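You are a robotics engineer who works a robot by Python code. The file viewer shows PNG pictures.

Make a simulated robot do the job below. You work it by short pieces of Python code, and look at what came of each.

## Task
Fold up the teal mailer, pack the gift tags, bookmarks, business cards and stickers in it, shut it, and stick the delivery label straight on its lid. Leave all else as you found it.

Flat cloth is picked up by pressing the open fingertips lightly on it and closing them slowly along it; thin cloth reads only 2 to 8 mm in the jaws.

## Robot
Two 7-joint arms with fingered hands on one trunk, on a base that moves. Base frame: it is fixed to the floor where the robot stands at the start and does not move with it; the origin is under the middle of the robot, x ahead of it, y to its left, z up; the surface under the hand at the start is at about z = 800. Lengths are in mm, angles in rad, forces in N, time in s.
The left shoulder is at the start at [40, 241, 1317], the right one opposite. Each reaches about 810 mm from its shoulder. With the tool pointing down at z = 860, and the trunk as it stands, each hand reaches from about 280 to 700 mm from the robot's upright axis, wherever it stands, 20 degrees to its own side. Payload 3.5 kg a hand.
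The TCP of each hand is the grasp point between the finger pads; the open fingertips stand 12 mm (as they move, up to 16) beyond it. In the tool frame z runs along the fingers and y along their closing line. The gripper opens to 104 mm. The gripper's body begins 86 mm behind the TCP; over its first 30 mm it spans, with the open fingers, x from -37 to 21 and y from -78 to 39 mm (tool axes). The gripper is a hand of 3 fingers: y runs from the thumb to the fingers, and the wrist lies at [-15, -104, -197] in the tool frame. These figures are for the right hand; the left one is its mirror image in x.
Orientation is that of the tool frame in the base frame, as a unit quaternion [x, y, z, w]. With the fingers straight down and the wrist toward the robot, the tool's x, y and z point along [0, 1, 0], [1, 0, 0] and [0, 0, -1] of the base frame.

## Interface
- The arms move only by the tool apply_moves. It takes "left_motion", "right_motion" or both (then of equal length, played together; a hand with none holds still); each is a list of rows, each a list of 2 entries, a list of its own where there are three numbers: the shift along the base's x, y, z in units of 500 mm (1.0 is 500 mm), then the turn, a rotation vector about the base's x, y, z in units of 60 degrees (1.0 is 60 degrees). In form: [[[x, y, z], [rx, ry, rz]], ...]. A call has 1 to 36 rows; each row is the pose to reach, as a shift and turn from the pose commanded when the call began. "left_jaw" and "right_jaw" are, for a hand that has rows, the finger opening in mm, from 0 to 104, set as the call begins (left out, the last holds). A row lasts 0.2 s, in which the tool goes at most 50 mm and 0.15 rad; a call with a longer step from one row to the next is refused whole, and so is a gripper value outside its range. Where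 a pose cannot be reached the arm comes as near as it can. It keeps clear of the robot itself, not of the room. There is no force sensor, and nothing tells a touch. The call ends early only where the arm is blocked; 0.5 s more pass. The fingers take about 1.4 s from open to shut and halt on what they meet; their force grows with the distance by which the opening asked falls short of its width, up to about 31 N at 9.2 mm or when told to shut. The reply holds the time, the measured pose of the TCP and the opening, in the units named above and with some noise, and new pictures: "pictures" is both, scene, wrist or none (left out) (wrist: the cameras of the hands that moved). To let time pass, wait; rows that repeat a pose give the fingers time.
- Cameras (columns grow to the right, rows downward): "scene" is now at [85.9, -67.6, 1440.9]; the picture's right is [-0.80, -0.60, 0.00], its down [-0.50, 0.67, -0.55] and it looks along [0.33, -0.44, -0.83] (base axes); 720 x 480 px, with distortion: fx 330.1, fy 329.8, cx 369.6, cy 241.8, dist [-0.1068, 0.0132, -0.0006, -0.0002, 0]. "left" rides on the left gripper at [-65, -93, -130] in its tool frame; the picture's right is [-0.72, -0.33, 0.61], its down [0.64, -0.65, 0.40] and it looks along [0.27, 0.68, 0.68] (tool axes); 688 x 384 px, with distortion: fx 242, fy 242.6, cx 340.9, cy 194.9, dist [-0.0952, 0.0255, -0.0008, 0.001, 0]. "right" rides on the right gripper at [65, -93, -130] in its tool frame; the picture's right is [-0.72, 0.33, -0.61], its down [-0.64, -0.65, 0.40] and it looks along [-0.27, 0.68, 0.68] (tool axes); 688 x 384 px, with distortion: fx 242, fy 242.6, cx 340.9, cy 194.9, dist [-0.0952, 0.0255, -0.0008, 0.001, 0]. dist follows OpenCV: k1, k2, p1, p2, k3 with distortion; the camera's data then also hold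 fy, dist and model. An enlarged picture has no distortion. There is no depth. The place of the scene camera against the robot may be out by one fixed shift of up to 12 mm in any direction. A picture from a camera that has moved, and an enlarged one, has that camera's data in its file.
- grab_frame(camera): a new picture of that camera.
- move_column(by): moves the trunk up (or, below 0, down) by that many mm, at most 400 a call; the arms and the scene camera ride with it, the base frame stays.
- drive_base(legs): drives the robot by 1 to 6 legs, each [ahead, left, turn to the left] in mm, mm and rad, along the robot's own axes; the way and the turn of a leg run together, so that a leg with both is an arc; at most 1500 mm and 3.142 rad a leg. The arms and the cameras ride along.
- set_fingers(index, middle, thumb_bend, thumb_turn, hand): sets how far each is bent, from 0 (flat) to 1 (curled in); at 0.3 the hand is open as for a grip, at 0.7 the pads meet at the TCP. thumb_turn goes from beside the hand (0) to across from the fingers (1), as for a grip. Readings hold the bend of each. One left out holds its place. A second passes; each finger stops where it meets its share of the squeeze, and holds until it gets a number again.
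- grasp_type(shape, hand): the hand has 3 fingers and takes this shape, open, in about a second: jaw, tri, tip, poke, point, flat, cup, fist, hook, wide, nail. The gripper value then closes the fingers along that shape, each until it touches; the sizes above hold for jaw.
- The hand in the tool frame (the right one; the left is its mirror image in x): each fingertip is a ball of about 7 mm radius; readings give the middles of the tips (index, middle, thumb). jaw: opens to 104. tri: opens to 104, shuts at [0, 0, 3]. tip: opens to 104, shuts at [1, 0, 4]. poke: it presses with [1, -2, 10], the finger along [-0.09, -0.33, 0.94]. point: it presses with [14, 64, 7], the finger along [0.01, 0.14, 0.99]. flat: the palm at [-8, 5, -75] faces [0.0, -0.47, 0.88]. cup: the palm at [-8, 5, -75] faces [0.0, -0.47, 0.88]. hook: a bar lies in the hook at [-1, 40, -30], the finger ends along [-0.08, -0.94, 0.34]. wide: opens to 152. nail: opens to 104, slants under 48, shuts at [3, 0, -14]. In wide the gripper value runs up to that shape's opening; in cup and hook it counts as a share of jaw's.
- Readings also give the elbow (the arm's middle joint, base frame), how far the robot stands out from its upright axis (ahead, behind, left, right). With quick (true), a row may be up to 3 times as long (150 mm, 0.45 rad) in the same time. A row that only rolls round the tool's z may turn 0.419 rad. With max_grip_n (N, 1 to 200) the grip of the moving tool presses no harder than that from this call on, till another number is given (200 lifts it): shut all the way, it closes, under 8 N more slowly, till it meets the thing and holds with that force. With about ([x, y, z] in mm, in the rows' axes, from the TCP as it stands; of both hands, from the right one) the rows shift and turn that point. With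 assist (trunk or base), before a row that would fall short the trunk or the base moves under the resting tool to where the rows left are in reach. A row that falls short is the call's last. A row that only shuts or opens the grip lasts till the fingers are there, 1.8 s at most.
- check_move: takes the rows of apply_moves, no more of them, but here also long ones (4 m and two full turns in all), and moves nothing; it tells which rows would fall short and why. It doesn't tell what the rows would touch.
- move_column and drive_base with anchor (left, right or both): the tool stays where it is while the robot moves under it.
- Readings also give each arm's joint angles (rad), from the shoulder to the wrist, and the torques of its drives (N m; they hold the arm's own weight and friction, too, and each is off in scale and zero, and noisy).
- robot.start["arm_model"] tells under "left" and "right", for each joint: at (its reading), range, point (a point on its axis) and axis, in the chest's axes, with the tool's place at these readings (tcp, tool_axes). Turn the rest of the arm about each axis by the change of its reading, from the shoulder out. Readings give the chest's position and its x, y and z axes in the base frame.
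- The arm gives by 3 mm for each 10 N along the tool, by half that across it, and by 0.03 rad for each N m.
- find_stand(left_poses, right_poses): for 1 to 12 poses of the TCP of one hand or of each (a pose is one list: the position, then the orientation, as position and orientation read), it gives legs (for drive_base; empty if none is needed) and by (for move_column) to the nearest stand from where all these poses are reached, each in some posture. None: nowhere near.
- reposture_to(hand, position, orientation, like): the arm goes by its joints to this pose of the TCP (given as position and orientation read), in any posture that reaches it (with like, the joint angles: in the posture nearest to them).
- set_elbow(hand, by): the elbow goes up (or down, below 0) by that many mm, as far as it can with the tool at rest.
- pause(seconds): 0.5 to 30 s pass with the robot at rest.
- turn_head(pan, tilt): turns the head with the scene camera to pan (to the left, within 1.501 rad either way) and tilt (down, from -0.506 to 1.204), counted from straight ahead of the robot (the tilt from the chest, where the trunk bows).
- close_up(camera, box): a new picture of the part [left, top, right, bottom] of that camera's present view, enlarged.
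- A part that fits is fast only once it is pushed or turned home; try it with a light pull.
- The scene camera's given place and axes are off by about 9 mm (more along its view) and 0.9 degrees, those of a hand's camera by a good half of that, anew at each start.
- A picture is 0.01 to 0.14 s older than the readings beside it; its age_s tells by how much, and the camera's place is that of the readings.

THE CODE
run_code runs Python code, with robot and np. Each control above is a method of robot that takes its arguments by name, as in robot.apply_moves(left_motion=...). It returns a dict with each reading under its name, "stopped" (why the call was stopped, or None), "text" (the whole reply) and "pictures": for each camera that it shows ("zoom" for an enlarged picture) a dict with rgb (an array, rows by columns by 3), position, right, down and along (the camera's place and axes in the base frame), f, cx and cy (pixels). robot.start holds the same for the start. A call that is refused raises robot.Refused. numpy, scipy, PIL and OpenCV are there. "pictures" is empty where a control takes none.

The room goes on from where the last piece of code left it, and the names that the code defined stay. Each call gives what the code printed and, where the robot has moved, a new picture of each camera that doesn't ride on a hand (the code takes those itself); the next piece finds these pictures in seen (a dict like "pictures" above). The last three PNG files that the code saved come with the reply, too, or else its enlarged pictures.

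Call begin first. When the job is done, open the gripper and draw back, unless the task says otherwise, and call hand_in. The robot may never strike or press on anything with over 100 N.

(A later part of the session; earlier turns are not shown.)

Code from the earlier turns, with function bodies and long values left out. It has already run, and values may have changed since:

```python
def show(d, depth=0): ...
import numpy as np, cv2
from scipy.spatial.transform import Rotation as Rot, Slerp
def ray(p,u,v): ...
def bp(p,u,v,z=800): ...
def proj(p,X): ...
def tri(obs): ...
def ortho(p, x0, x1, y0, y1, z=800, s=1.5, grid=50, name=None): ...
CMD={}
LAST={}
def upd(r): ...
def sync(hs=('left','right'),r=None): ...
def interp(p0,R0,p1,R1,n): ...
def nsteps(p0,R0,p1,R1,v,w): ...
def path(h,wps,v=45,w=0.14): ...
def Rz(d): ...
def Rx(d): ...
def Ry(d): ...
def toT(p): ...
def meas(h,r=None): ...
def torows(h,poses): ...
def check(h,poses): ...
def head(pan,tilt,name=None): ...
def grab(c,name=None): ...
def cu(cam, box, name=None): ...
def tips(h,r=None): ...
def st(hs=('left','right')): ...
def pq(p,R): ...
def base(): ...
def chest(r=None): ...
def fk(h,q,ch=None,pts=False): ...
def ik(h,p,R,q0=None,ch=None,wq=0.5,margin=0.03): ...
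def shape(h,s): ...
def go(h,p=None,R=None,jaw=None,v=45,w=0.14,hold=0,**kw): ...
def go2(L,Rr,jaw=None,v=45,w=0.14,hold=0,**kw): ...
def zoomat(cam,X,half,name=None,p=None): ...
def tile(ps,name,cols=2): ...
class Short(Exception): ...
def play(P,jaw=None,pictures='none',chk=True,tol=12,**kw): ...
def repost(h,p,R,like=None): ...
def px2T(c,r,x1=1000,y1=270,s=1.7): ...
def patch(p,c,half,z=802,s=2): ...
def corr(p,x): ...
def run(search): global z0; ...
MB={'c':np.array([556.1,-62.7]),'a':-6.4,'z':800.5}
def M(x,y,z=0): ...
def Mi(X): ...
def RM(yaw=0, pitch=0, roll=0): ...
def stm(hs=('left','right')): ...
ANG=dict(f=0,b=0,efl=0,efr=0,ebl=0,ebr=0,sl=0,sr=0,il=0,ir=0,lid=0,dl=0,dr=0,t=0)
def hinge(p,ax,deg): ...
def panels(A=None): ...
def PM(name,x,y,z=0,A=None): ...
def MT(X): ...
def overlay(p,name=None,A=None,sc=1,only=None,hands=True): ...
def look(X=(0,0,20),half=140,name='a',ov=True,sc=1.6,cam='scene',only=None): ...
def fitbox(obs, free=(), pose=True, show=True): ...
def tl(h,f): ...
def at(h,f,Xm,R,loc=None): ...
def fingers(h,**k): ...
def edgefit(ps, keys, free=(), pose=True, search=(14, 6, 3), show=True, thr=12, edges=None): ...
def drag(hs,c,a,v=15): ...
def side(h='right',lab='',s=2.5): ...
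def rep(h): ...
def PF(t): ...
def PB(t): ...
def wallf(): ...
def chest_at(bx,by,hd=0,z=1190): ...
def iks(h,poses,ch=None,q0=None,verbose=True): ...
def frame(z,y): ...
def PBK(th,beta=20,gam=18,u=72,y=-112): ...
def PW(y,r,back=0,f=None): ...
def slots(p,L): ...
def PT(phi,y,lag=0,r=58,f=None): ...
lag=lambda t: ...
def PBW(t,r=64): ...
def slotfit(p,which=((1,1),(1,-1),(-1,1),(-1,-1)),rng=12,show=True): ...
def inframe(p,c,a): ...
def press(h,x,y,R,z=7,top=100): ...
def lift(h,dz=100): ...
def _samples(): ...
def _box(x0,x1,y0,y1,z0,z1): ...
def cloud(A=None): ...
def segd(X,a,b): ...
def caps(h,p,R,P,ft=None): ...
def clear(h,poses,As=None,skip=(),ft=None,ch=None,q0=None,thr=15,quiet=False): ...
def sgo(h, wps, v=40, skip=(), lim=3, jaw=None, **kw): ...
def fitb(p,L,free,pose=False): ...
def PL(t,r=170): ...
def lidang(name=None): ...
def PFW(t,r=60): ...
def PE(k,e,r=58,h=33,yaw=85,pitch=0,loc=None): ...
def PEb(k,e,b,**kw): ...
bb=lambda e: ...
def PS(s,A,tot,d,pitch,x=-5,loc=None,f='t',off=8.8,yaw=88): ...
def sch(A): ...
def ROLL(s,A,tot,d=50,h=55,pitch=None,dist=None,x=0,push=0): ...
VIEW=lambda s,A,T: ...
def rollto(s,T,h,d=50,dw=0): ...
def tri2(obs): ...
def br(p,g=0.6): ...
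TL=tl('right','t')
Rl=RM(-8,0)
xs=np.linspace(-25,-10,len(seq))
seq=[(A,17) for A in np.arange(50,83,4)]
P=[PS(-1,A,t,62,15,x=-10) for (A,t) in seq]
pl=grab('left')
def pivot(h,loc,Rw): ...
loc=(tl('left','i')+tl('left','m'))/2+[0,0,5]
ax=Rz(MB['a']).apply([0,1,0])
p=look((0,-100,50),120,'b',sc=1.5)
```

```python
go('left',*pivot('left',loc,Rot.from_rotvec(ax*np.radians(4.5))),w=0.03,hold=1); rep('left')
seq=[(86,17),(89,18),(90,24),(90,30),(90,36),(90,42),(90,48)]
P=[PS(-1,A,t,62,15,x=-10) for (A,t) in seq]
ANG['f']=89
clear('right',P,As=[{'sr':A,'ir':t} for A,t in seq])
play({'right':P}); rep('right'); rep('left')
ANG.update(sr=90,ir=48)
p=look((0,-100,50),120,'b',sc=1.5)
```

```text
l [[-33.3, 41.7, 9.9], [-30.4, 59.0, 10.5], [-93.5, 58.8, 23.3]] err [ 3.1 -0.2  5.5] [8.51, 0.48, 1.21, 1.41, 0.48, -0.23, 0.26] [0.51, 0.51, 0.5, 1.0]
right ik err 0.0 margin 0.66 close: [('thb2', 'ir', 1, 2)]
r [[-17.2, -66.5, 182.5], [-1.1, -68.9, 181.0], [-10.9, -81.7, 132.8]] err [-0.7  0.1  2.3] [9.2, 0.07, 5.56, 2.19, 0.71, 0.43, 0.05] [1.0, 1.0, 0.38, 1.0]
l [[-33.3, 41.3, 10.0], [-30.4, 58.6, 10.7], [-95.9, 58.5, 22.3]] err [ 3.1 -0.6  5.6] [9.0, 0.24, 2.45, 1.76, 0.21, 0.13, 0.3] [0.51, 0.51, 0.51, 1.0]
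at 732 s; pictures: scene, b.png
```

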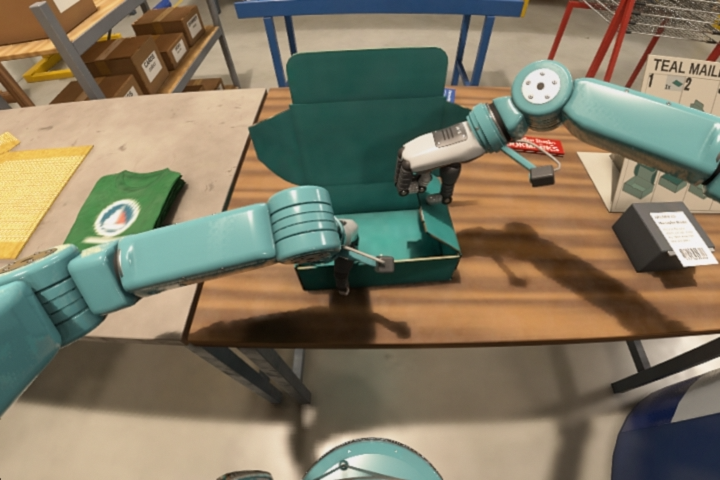

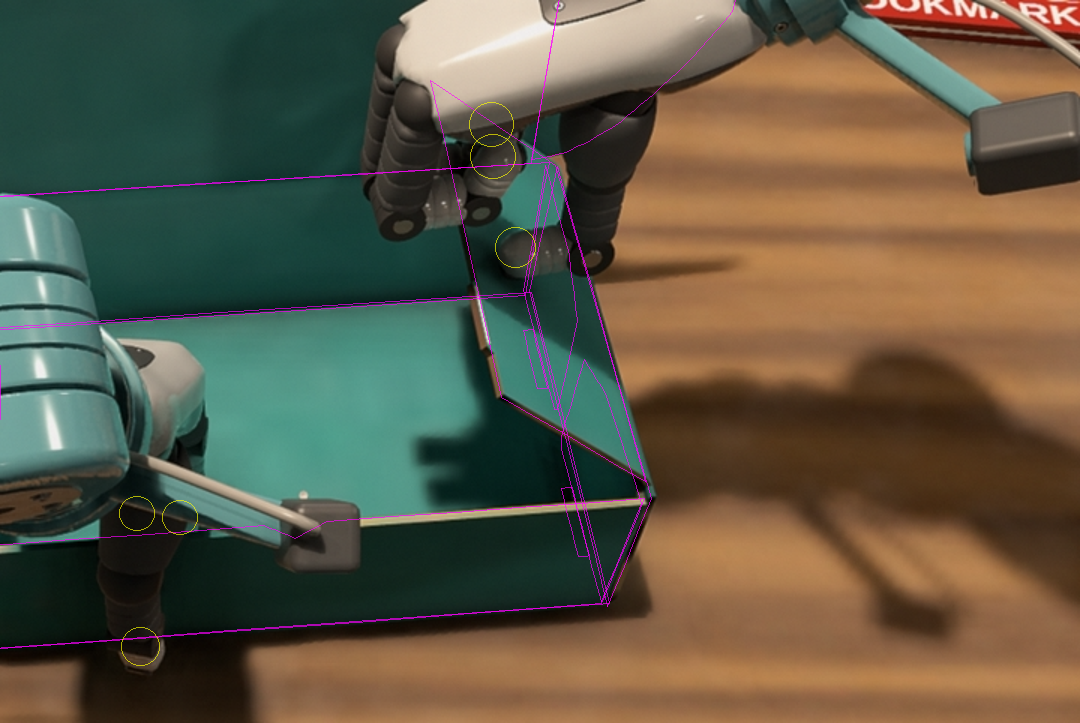

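```python
seq=list(zip(np.linspace(54,105,10),np.linspace(14,0,10)))
P=[PS(-1,90,t,62,pt,x=-10) for t,pt in seq]
clear('right',P,As=[{'sr':90,'ir':t} for t,pt in seq])
play({'right':P}); rep('right'); rep('left')
ANG.update(sr=90,ir=105)
p=look((0,-100,50),120,'b',sc=1.5)
pl=grab('left'); z=zoomat('scene',M(-78,-120,78),20); z2=zoomat('scene',M(78,-120,78),20); z3=zoomat('right',M(-78,-120,78),40)
tile([pl,br(z),br(z2),br(z3)],'a')
```

```text
right ik err 0.0 margin 0.72 close: [('thb2', 'ir', 1, 3)]
r [[-16.4, -29.2, 120.2], [-0.3, -31.9, 119.2], [-10.6, -57.1, 76.3]] err [-0.5  1.2  3.2] [9.62, 0.26, 4.9, 0.88, 0.1, 0.29, 0.02] [1.0, 1.0, 0.38, 1.0]
l [[-33.3, 41.4, 10.4], [-30.3, 58.7, 11.1], [-95.8, 58.6, 22.7]] err [ 3.2 -0.4  6. ] [8.82, 0.15, 1.69, 1.63, 0.23, 0.07, 0.26] [0.51, 0.51, 0.51, 1.0]
at 735 s; pictures: scene, b.png, a.png
```

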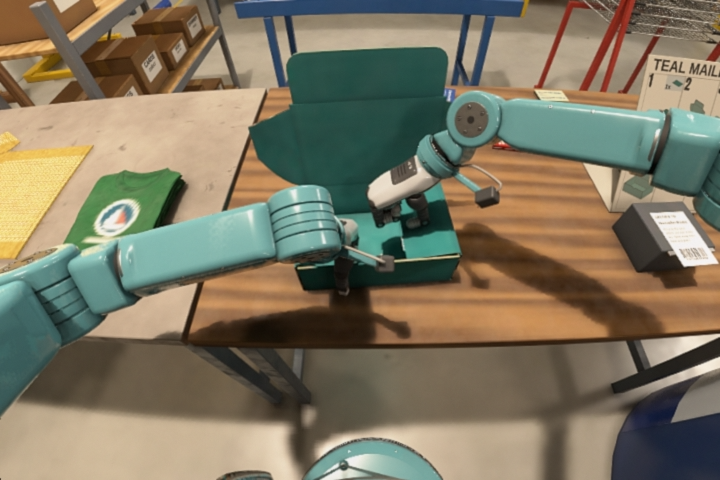

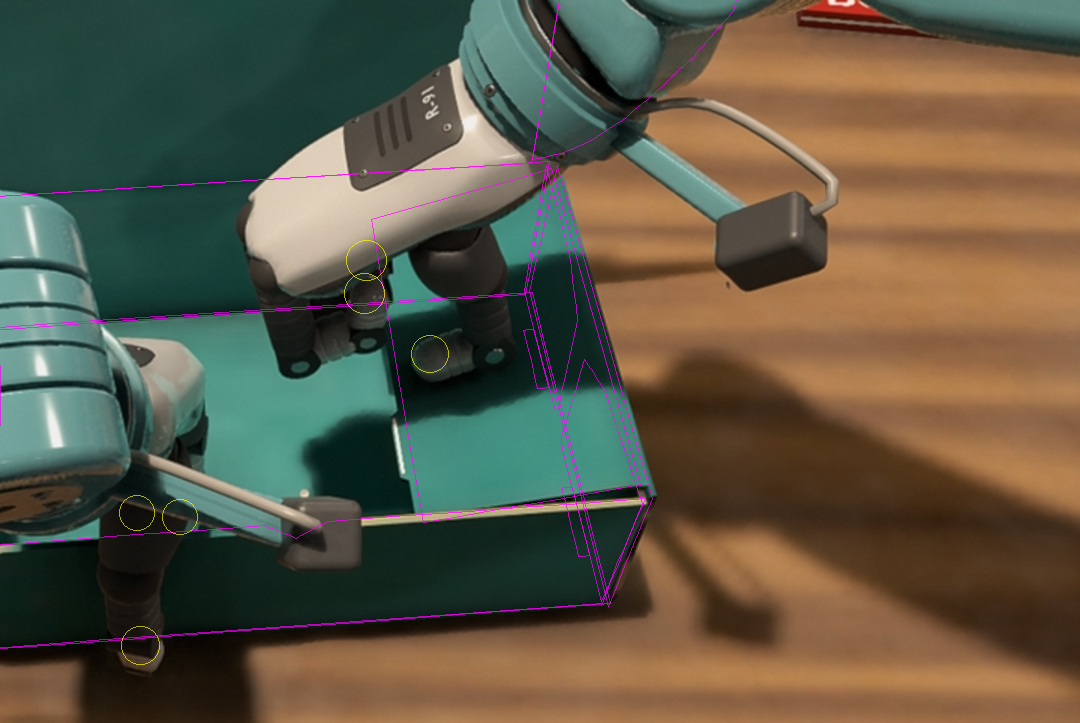

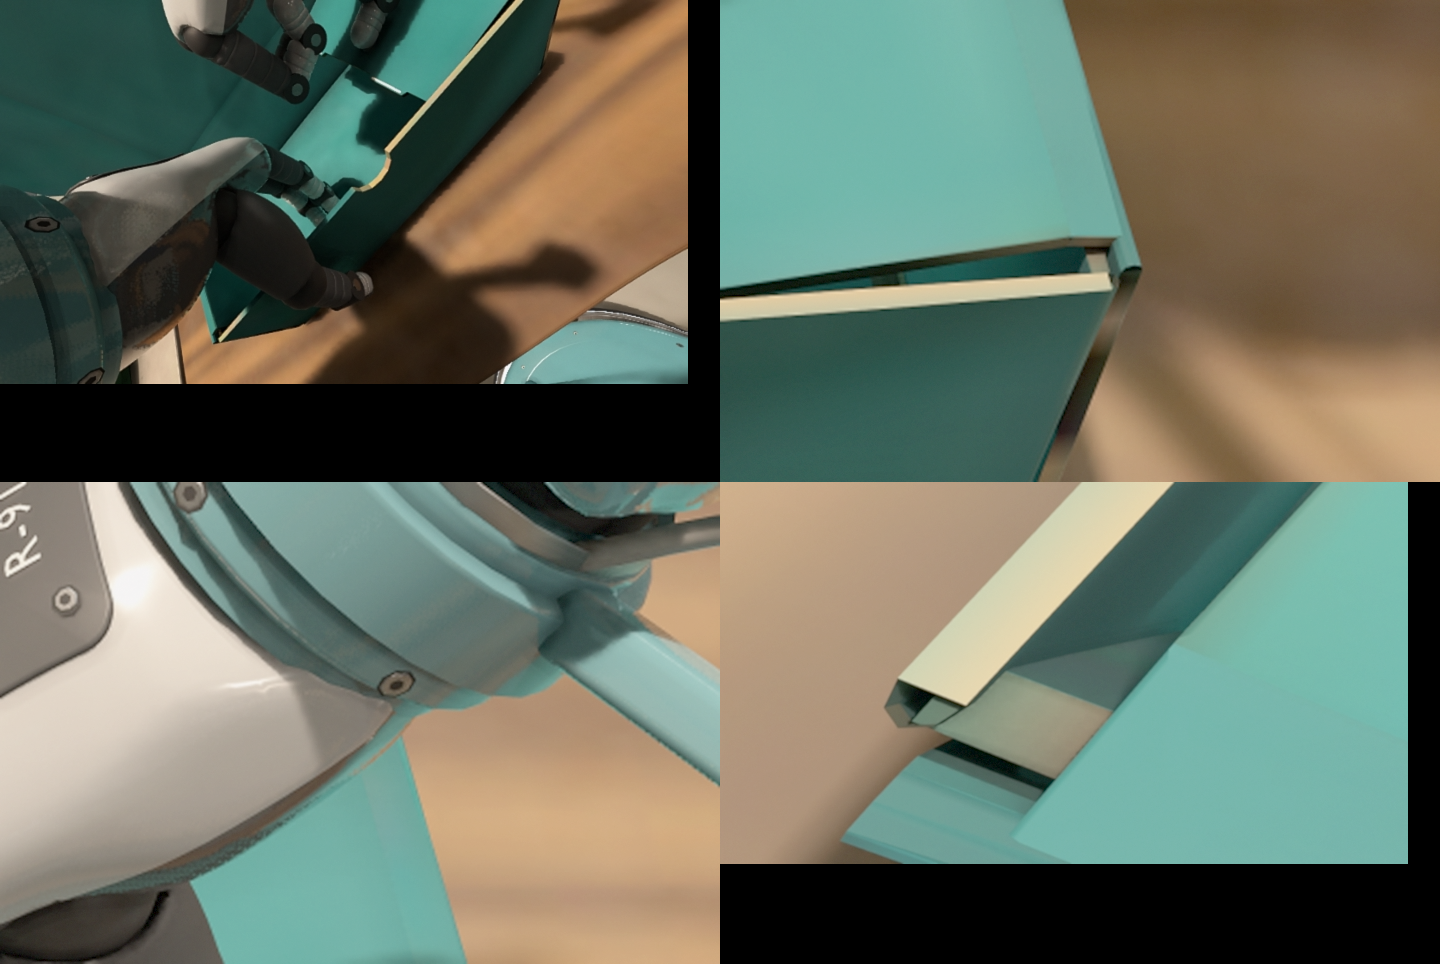

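```python
seq=[(90,95,3),(90,85,6),(89,75,9),(87,68,12),(84,62,14),(80,56,15),(76,52,15),(72,48,15),(68,44,15),(62,42,15),(56,40,15)]
P=[PS(-1,A,t,62,pt,x=-10) for A,t,pt in seq]
play({'right':P}); rep('right')
p=look((0,-100,70),120,'b',ov=False,sc=1.5)
```

```text
r [[-17.5, -154.8, 184.2], [-1.4, -157.2, 182.6], [-11.4, -170.3, 134.6]] err [-1.3  1.5  2. ] [9.61, 0.51, 5.5, 1.26, 0.58, 0.16, 0.07] [1.0, 1.0, 0.38, 1.0]
at 738 s; pictures: scene, b.png
```

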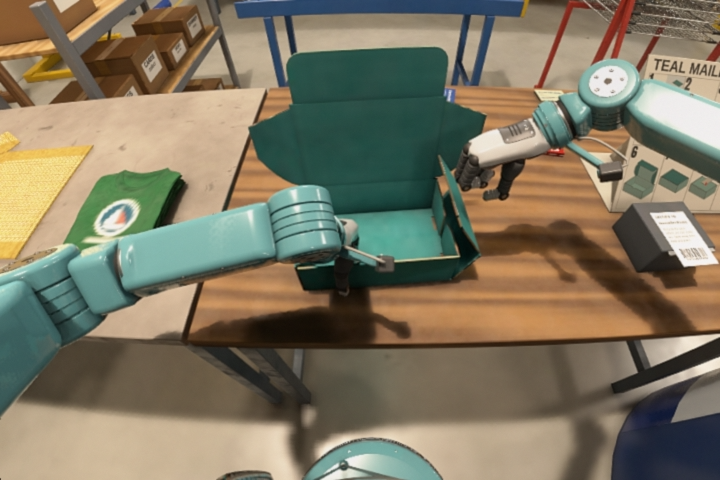

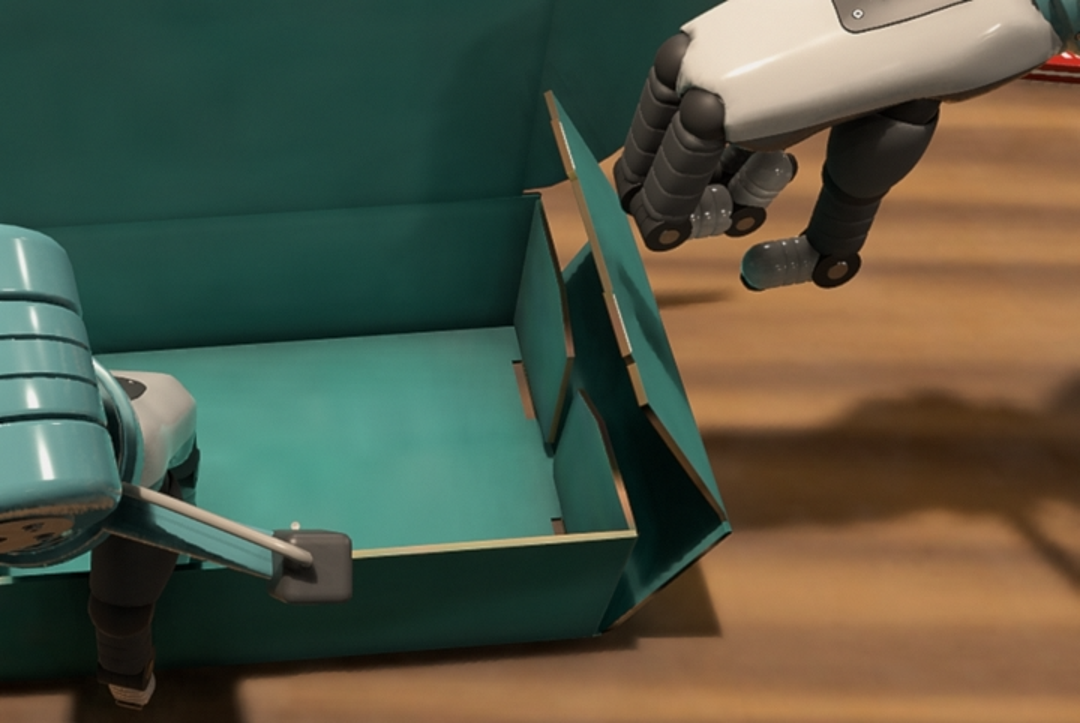

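```python
fitb(p,[(642,404,'ir',-75,-286),(546,92,'ir',75,-286),(728,530,'sr',-82,-203.5),(635,534,'f',-159,-122),(536,193,'b',158,-122),(513,361,'base',59,-117)],free=('f','b','sr','ir'),pose=False)
go('right',CMD['right'][0]+[0,-50,50],v=25)
shape('right','jaw'); upd(robot.pause(seconds=1.0)); print(LAST['right_fingertips'],LAST['right_grip_width'])
for T,h in((100,40),(115,40),(130,40),(145,40),(160,38),(170,35),(180,32)):
    P,w,pit=ROLL(-1,90,T,d=50,h=h); print(T,Mi(P[0]).round(1),round(w,1),round(pit,1))
```

```text
box [490.2 -84.5] 3.94 {'f': 88.1, 'b': 84.0, 'sr': 66.8, 'ir': 57.2} res mm [0.9 0.4 1.5 0.5 1.4 0.8]
[[5.8, 59.4, 2.3], [-11.0, 59.6, 3.8], [-0.5, -58.2, 2.0]] 99.1
100 [   0.  -103.3   62.9] 61.7 33.3
115 [  -0.  -103.6   56.3] 53.7 24.3
130 [  -0.  -105.5   50.1] 44.8 14.8
145 [   0.  -108.8   44.7] 35.1 4.6
160 [   0.  -113.5   39.3] 24.6 -4.0
170 [   0.  -117.3   35.8] 16.8 -7.1
180 [   0.  -121.5   32.9] 8.3 -9.0
at 741 s; pictures: scene
```

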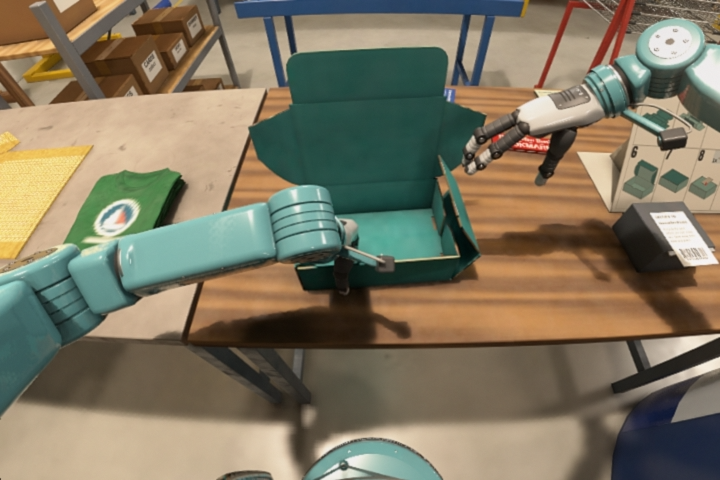

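```python
go('right',jaw=70,hold=3)
seq=[(55,45),(61,51),(67,57),(72,60),(77,63),(82,66),(87,69),(90,74),(90,81),(90,88),(90,95),(90,102)]
P=[ROLL(-1,A,t,d=50,pitch=35,dist=84)[0] for A,t in seq]
As=[{'sr':max(A,67),'ir':max(t,57)} for A,t in seq]
clear('right',P,As=As)
sgo('right',[P[0]],v=25)
play({'right':P[1:]}); rep('right'); rep('left')
ANG.update(sr=90,ir=102,pr=85)
p=look((0,-100,50),120,'b',sc=1.5)
```

```text
right ik err 0.0 margin 0.30 close: [('idx2', 'ir', 1, 2), ('mid2', 'ir', 1, 3), ('thb2', 'sr', 7, 11), ('thb2', 'efr', 12, 11), ('thb2', 'ebr', 12, 11)]
r [[-7.8, -68.1, 79.8], [8.6, -68.8, 79.4], [-1.5, -136.9, 32.2]] err [-1.6  1.2  0.9] [8.35, 1.27, 3.69, 2.57, 0.41, -0.09, 0.04] [0.43, 0.43, 0.44, 0.99]
l [[-33.4, 41.6, 10.3], [-30.5, 58.8, 11.0], [-95.4, 58.9, 23.3]] err [ 3.1 -0.4  5.9] [8.33, 0.14, 1.61, 1.43, 0.16, 0.21, 0.37] [0.51, 0.51, 0.51, 1.0]
at 746 s; pictures: scene, b.png
```

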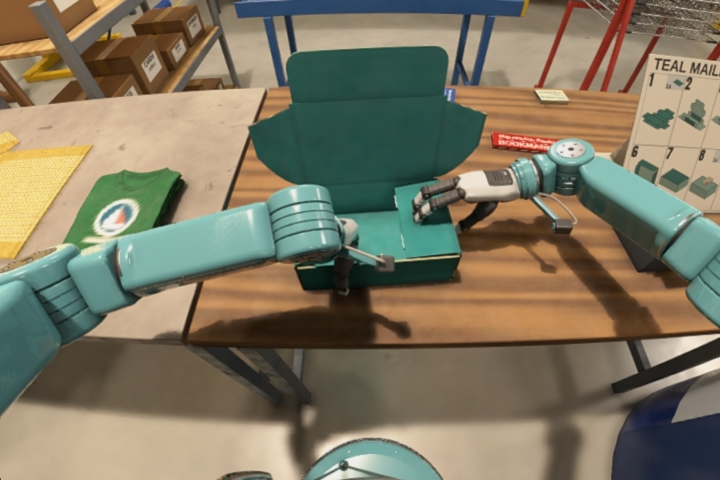

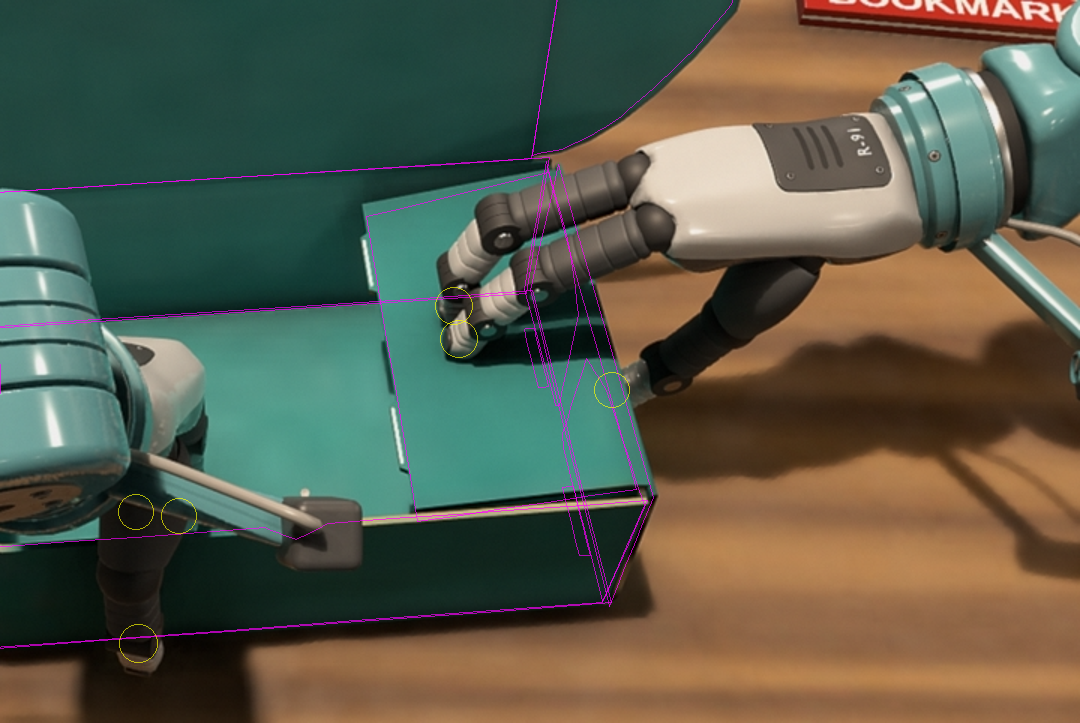

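```python
for T,h in ((110,37),(120,37),(130,37),(140,36),(150,34),(160,31)):
    ANG['pr']=85; rollto(-1,T,h,d=50)
ANG.update(ir=160)
p=look((0,-100,50),120,'b',sc=1.5)
pl=grab('left'); z=zoomat('scene',M(-78,-120,78),20); z2=zoomat('left',M(42,-115,0),45); z3=zoomat('right',M(-78,-120,78),40)
tile([pl,br(z),br(z2),br(z3)],'a')
```

```text
110 57.5 57.0 r [[-7.2, -66.6, 70.1], [10.6, -66.7, 70.8], [-0.8, -131.4, 38.8]] err [-0.5  1.6  1.8] [9.53, 1.01, 4.65, 2.23, 0.75, 0.25, 0.0] [0.47, 0.47, 0.48, 1.0]
120 51.8 48.8 r [[-7.5, -72.2, 60.6], [10.0, -70.5, 61.5], [-1.4, -129.8, 38.3]] err [-1.1  0.9  1.3] [9.27, 1.29, 4.52, 2.55, 0.74, 0.14, 0.05] [0.51, 0.5, 0.52, 1.0]
130 45.6 45.3 r [[-6.2, -73.3, 53.5], [11.0, -74.8, 54.4], [0.2, -131.2, 38.4]] err [0.3 1.2 1.5] [9.31, 1.07, 5.02, 1.88, 0.5, 0.3, -0.02] [0.53, 0.52, 0.54, 1.0]
140 39.2 40.6 r [[-6.7, -79.6, 46.6], [10.5, -78.3, 47.1], [-1.2, -131.5, 38.8]] err [-0.8  0.8  1.9] [9.12, 0.8, 4.39, 1.83, 0.23, 0.22, 0.03] [0.54, 0.54, 0.55, 1.0]
150 32.3 32.4 r [[-6.8, -91.0, 40.7], [10.5, -90.2, 41.9], [-0.7, -130.3, 37.5]] err [-0.8 -1.5  1.8] [8.74, -0.34, 4.71, 2.7, 1.07, 0.44, 0.07] [0.6, 0.59, 0.58, 1.0]
160 24.8 25.1 r [[-5.0, -96.3, 38.1], [11.7, -93.8, 38.3], [0.1, -128.2, 36.0]] err [ 0.9 -0.2  4.1] [8.06, -0.43, 3.39, 2.12, 0.33, 0.36, -0.01] [0.62, 0.62, 0.61, 1.0]
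at 752 s; pictures: scene, b.png, a.png
```

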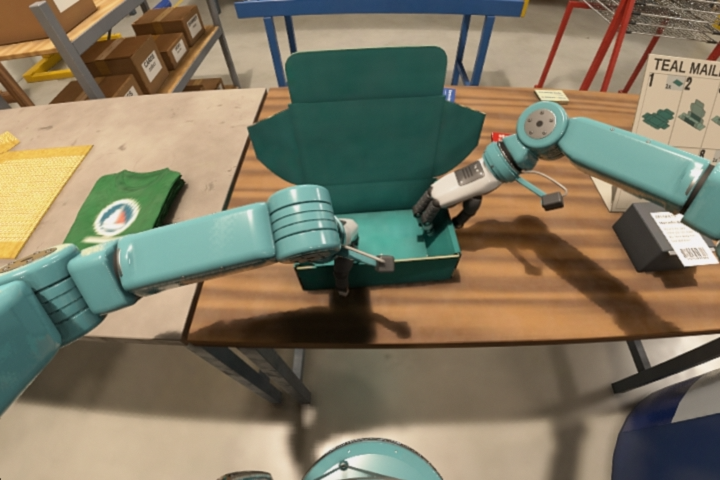

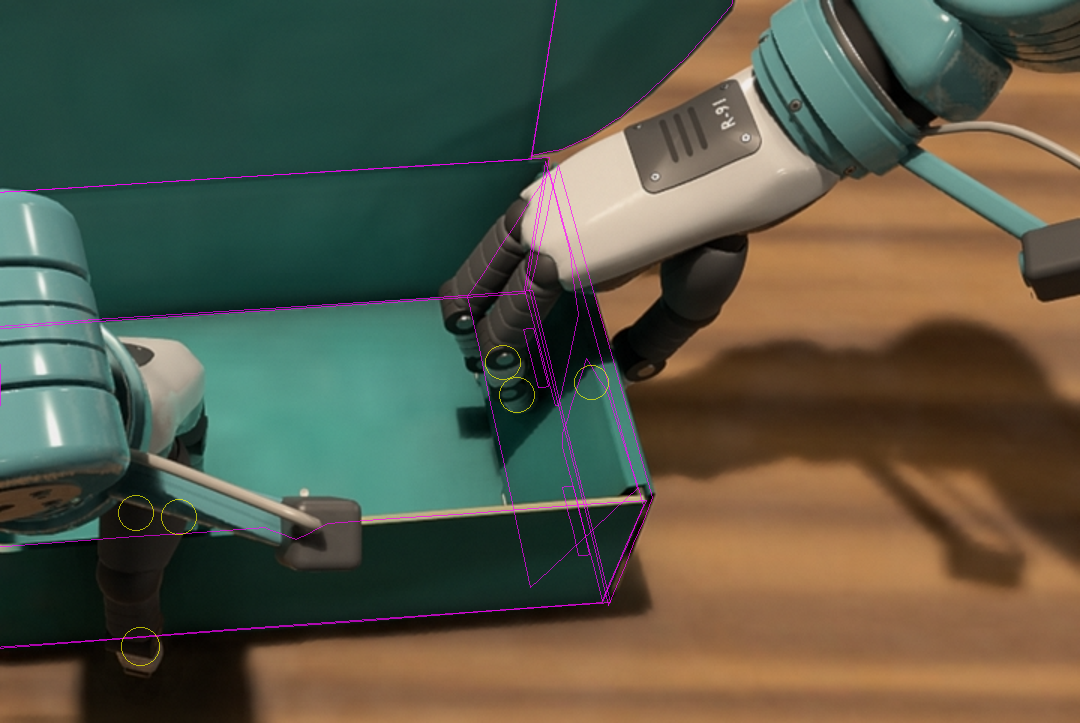

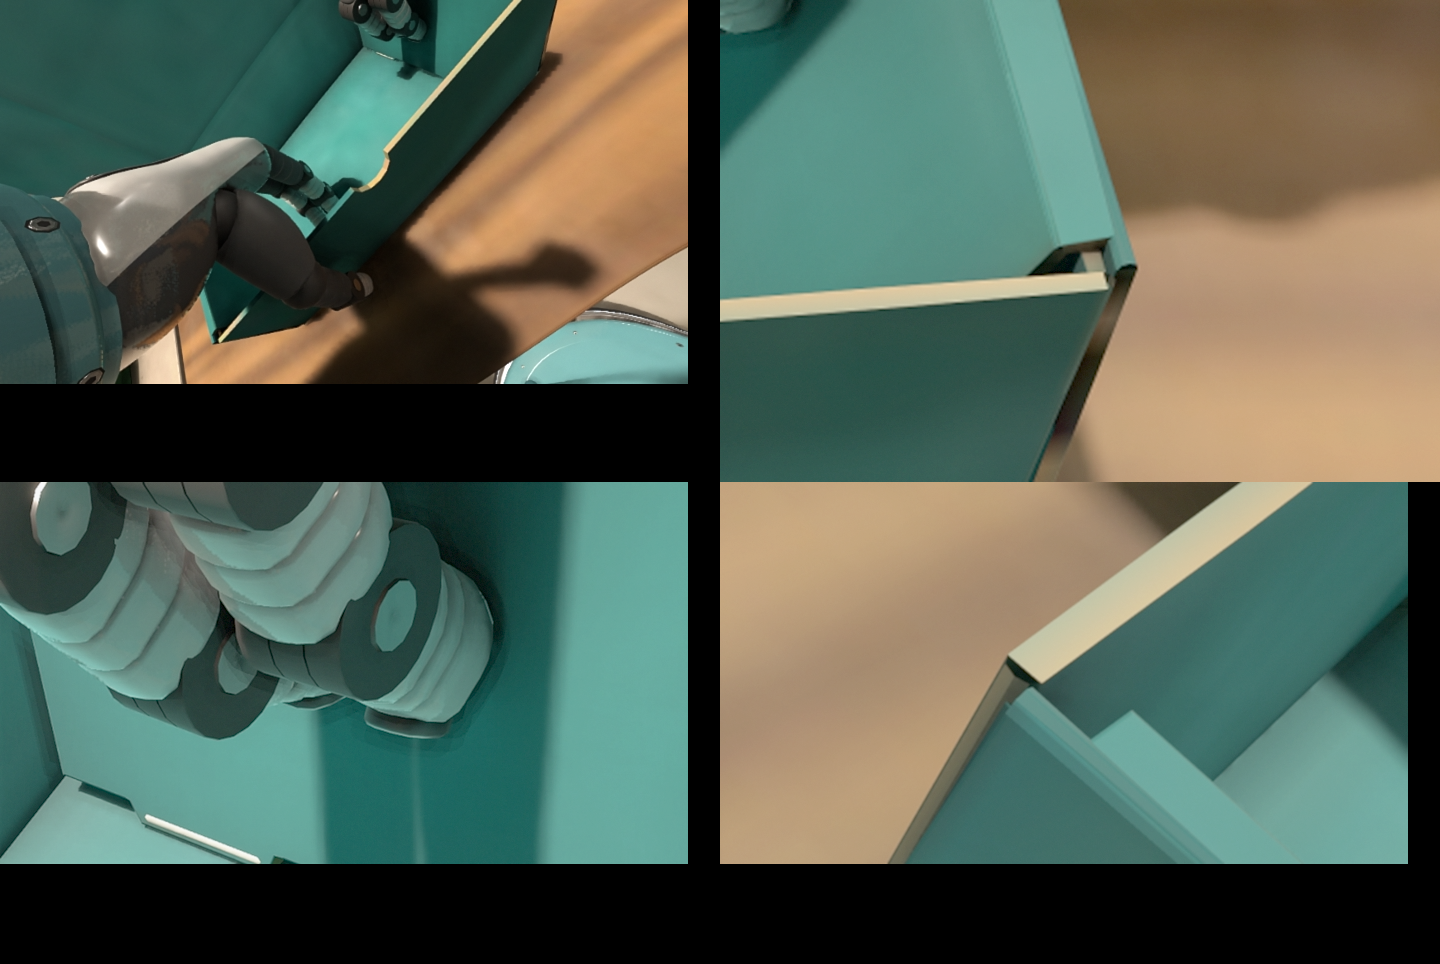

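```python
ims=[]
for T,h in ((166,30),(172,29),(178,28)):
    ANG['pr']=90; rollto(-1,T,h,d=50,dw=-1)
    go('right',hold=1); print(LAST['right_grip_width'])
    ims+=[br(zoomat('left',M(42,-105,0),45)),br(zoomat('scene',M(20,-110,20),45))]
rep('left')
tile(ims,'a')
```

```text
166 19.9 22.8 r [[-5.0, -96.6, 37.6], [12.3, -96.2, 37.1], [1.2, -129.1, 36.7]] err [0.9 2.1 5.7] [6.59, 0.74, 2.69, 1.11, -0.51, 0.07, -0.01] [0.63, 0.62, 0.63, 1.0]
22.5
172 14.9 19.7 r [[-4.5, -98.8, 38.2], [12.1, -98.6, 38.7], [-0.1, -129.5, 38.0]] err [0.2 3.3 8.3] [6.97, 1.3, 1.73, -0.25, -0.92, -0.05, -0.04] [0.64, 0.63, 0.63, 1.0]
20.4
178 9.8 20.3 r [[-5.3, -98.1, 36.4], [11.4, -98.6, 36.9], [0.1, -128.7, 36.5]] err [1.3 5.9 7.7] [5.79, 2.9, 0.27, -0.01, -1.44, -0.87, -0.05] [0.63, 0.63, 0.63, 1.0]
19.5
l [[-35.3, 43.4, 9.2], [-31.8, 60.0, 10.0], [-97.1, 60.6, 21.3]] err [1.7 0.9 4.9] [8.76, 0.84, 1.57, 1.85, 0.23, 0.05, 0.27] [0.51, 0.51, 0.51, 1.0]
at 757 s; pictures: scene, a.png
```

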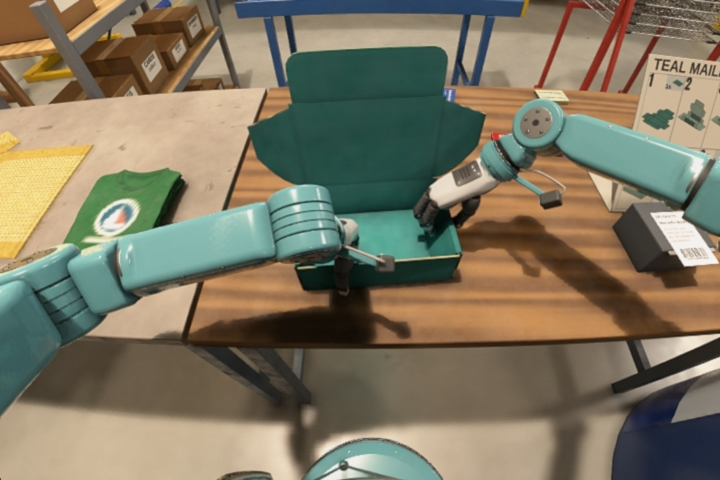

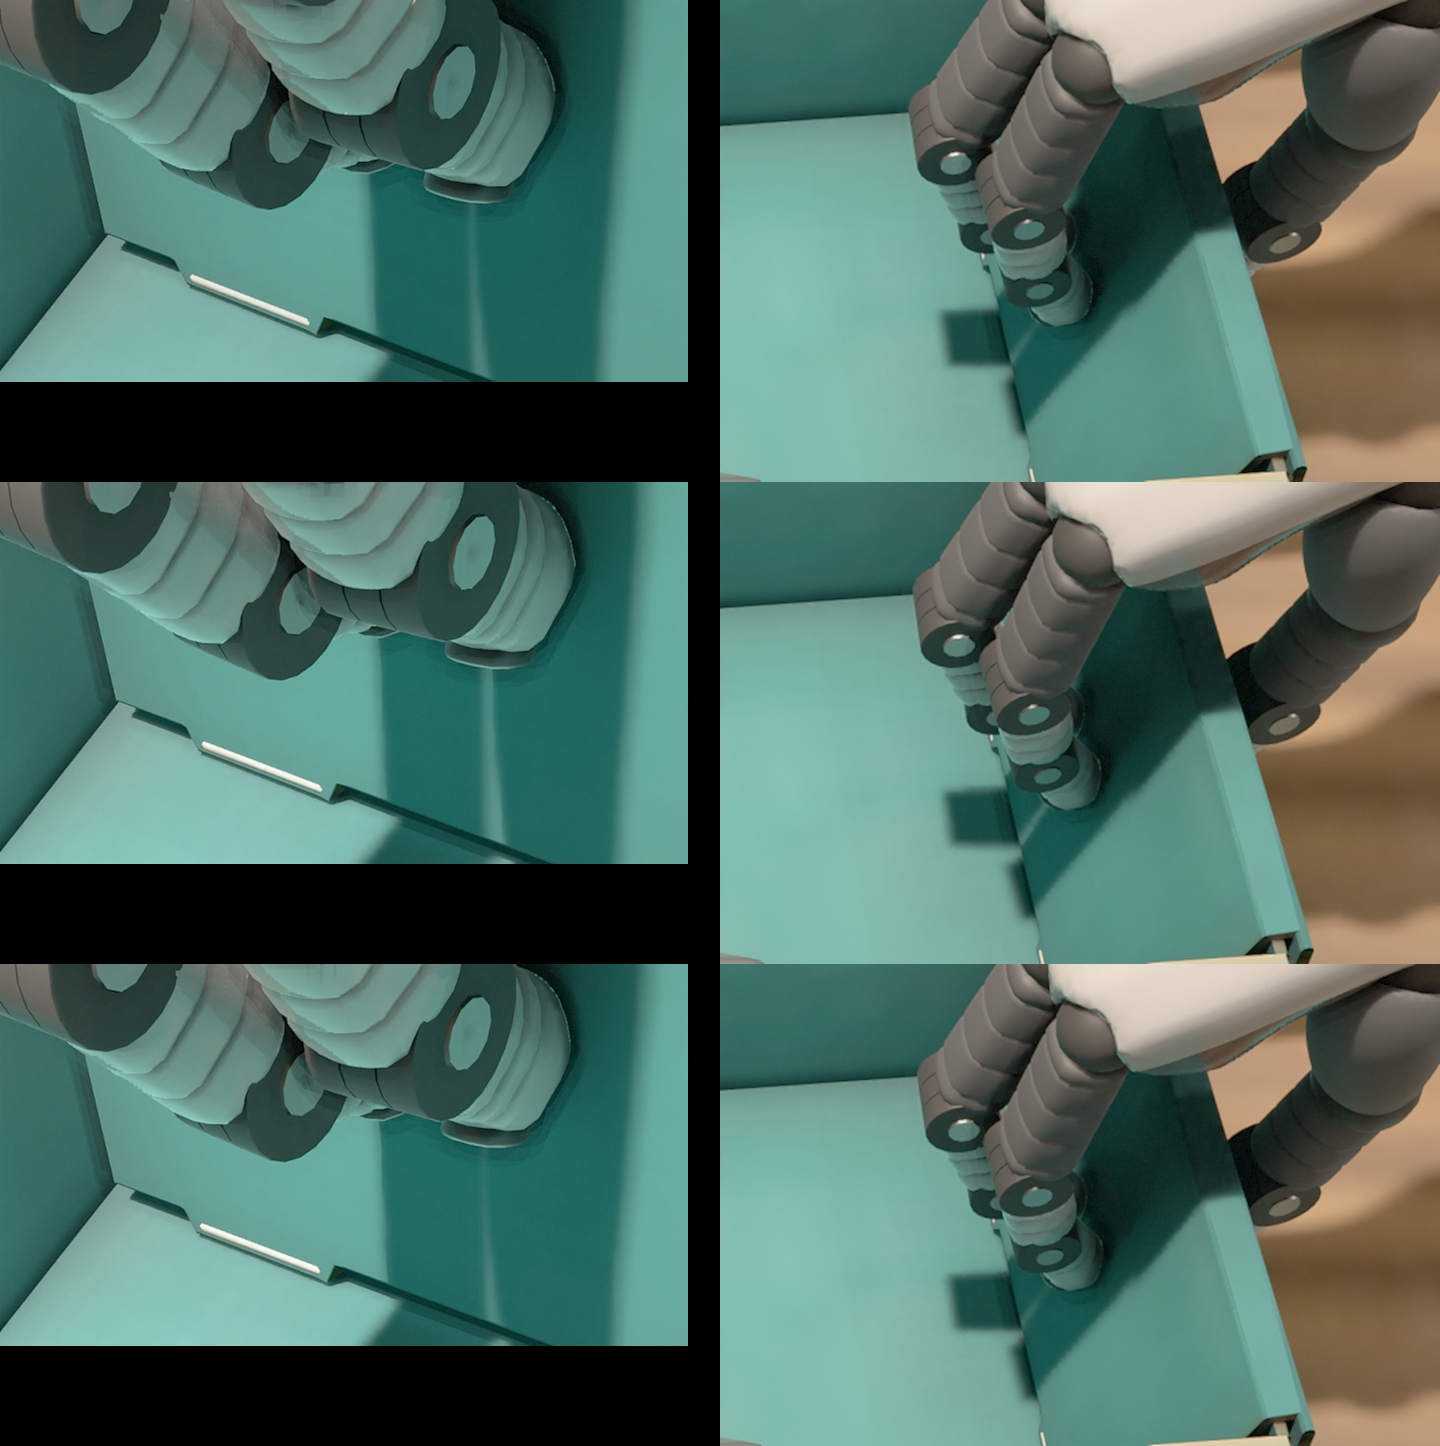

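```python
ims=[]
for dz in (5,4,3):
    go('right',CMD['right'][0]+[0,0,dz],v=2,hold=2); print(LAST['right_grip_width'],end=' '); rep('right')
    ims+=[br(zoomat('left',M(42,-105,0),45)),br(zoomat('scene',M(20,-110,20),45))]
rep('left')
tile(ims,'a')
```

```text
19.2 r [[-5.8, -100.1, 37.3], [11.4, -100.0, 37.3], [-0.2, -130.5, 36.7]] err [0.  3.7 4. ] [8.42, 2.26, 3.08, 0.28, -0.7, -0.38, -0.01] [0.63, 0.63, 0.63, 1.0]
18.9 r [[-6.2, -100.6, 37.8], [11.0, -100.5, 37.7], [-0.5, -131.1, 37.2]] err [-0.3  3.2  0.5] [10.44, 2.18, 5.69, 0.63, -0.03, 0.07, 0.0] [0.64, 0.63, 0.63, 1.0]
17.8 r [[-5.9, -103.6, 41.1], [11.8, -103.6, 42.1], [-0.4, -131.2, 42.1]] err [0.2 2.  1. ] [11.07, 2.04, 6.19, 0.85, 0.35, 0.12, 0.01] [0.64, 0.64, 0.64, 1.0]
l [[-35.6, 40.0, 10.2], [-32.1, 56.5, 10.9], [-97.0, 56.6, 22.9]] err [ 1.4 -2.4  5.9] [8.35, 2.07, 0.81, 0.7, 0.13, -0.49, 0.21] [0.51, 0.51, 0.51, 1.0]
at 761 s; pictures: scene, a.png
```

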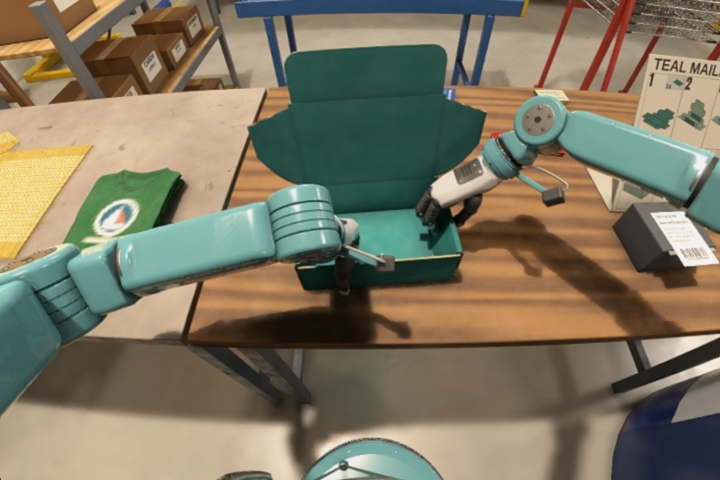

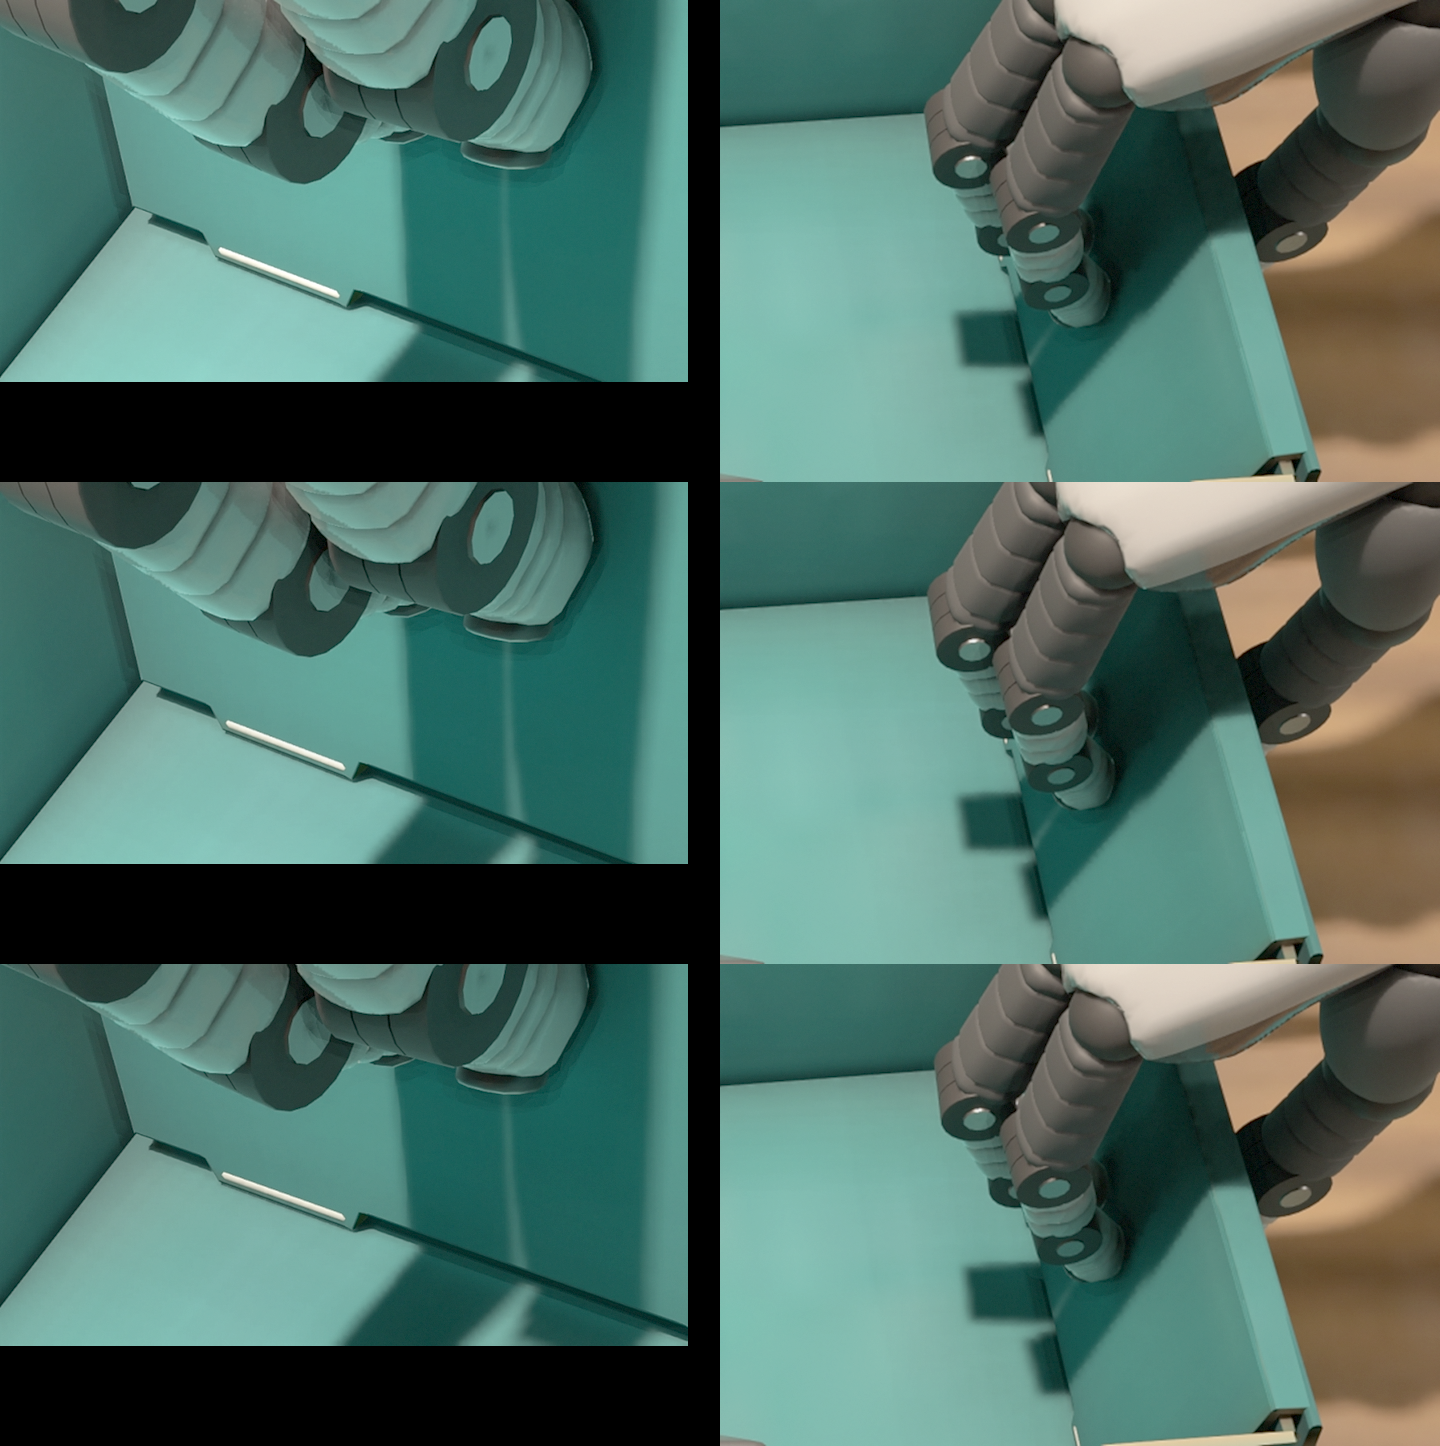

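```python
go('right',CMD['right'][0]+[0,4,-3],v=2,hold=1); rep('right')
go('right',jaw=30,hold=3); rep('right'); print(LAST['right_grip_width'])
a=br(zoomat('left',M(42,-105,0),45))
go('right',M(0,-112,20),RM(90,0),v=5,hold=1); rep('right'); rep('left')
b=br(zoomat('left',M(42,-105,0),45)); c=br(zoomat('scene',M(20,-110,20),45)); d=grab('right')
tile([a,b,c,d],'a')
```

```text
r [[-5.7, -102.9, 39.3], [10.9, -102.6, 38.8], [-0.8, -128.9, 38.6]] err [-0.6  0.3  0.5] [9.94, -0.97, 6.19, 2.91, 1.47, 0.36, 0.06] [0.67, 0.67, 0.64, 1.0]
r [[-5.7, -93.5, 37.5], [11.6, -94.6, 37.9], [-0.2, -138.8, 36.8]] err [0.1 1.7 0.9] [9.69, 0.96, 5.29, 1.61, 0.51, 0.16, 0.02] [0.58, 0.59, 0.59, 1.0]
28.7
r [[-6.7, -89.2, 17.8], [10.6, -90.3, 18.2], [-1.3, -134.5, 18.6]] err [-0.6  0.9  2. ] [9.48, 1.17, 5.03, 1.89, 0.46, 0.24, 0.04] [0.58, 0.59, 0.59, 1.0]
l [[-34.3, 42.9, 8.3], [-31.3, 60.0, 7.9], [-96.1, 59.6, 21.1]] err [ 2.1 -0.1  4. ] [8.04, 1.1, 1.87, 1.18, 0.3, -0.2, 0.26] [0.51, 0.51, 0.51, 1.0]
at 768 s; pictures: scene, a.png
```

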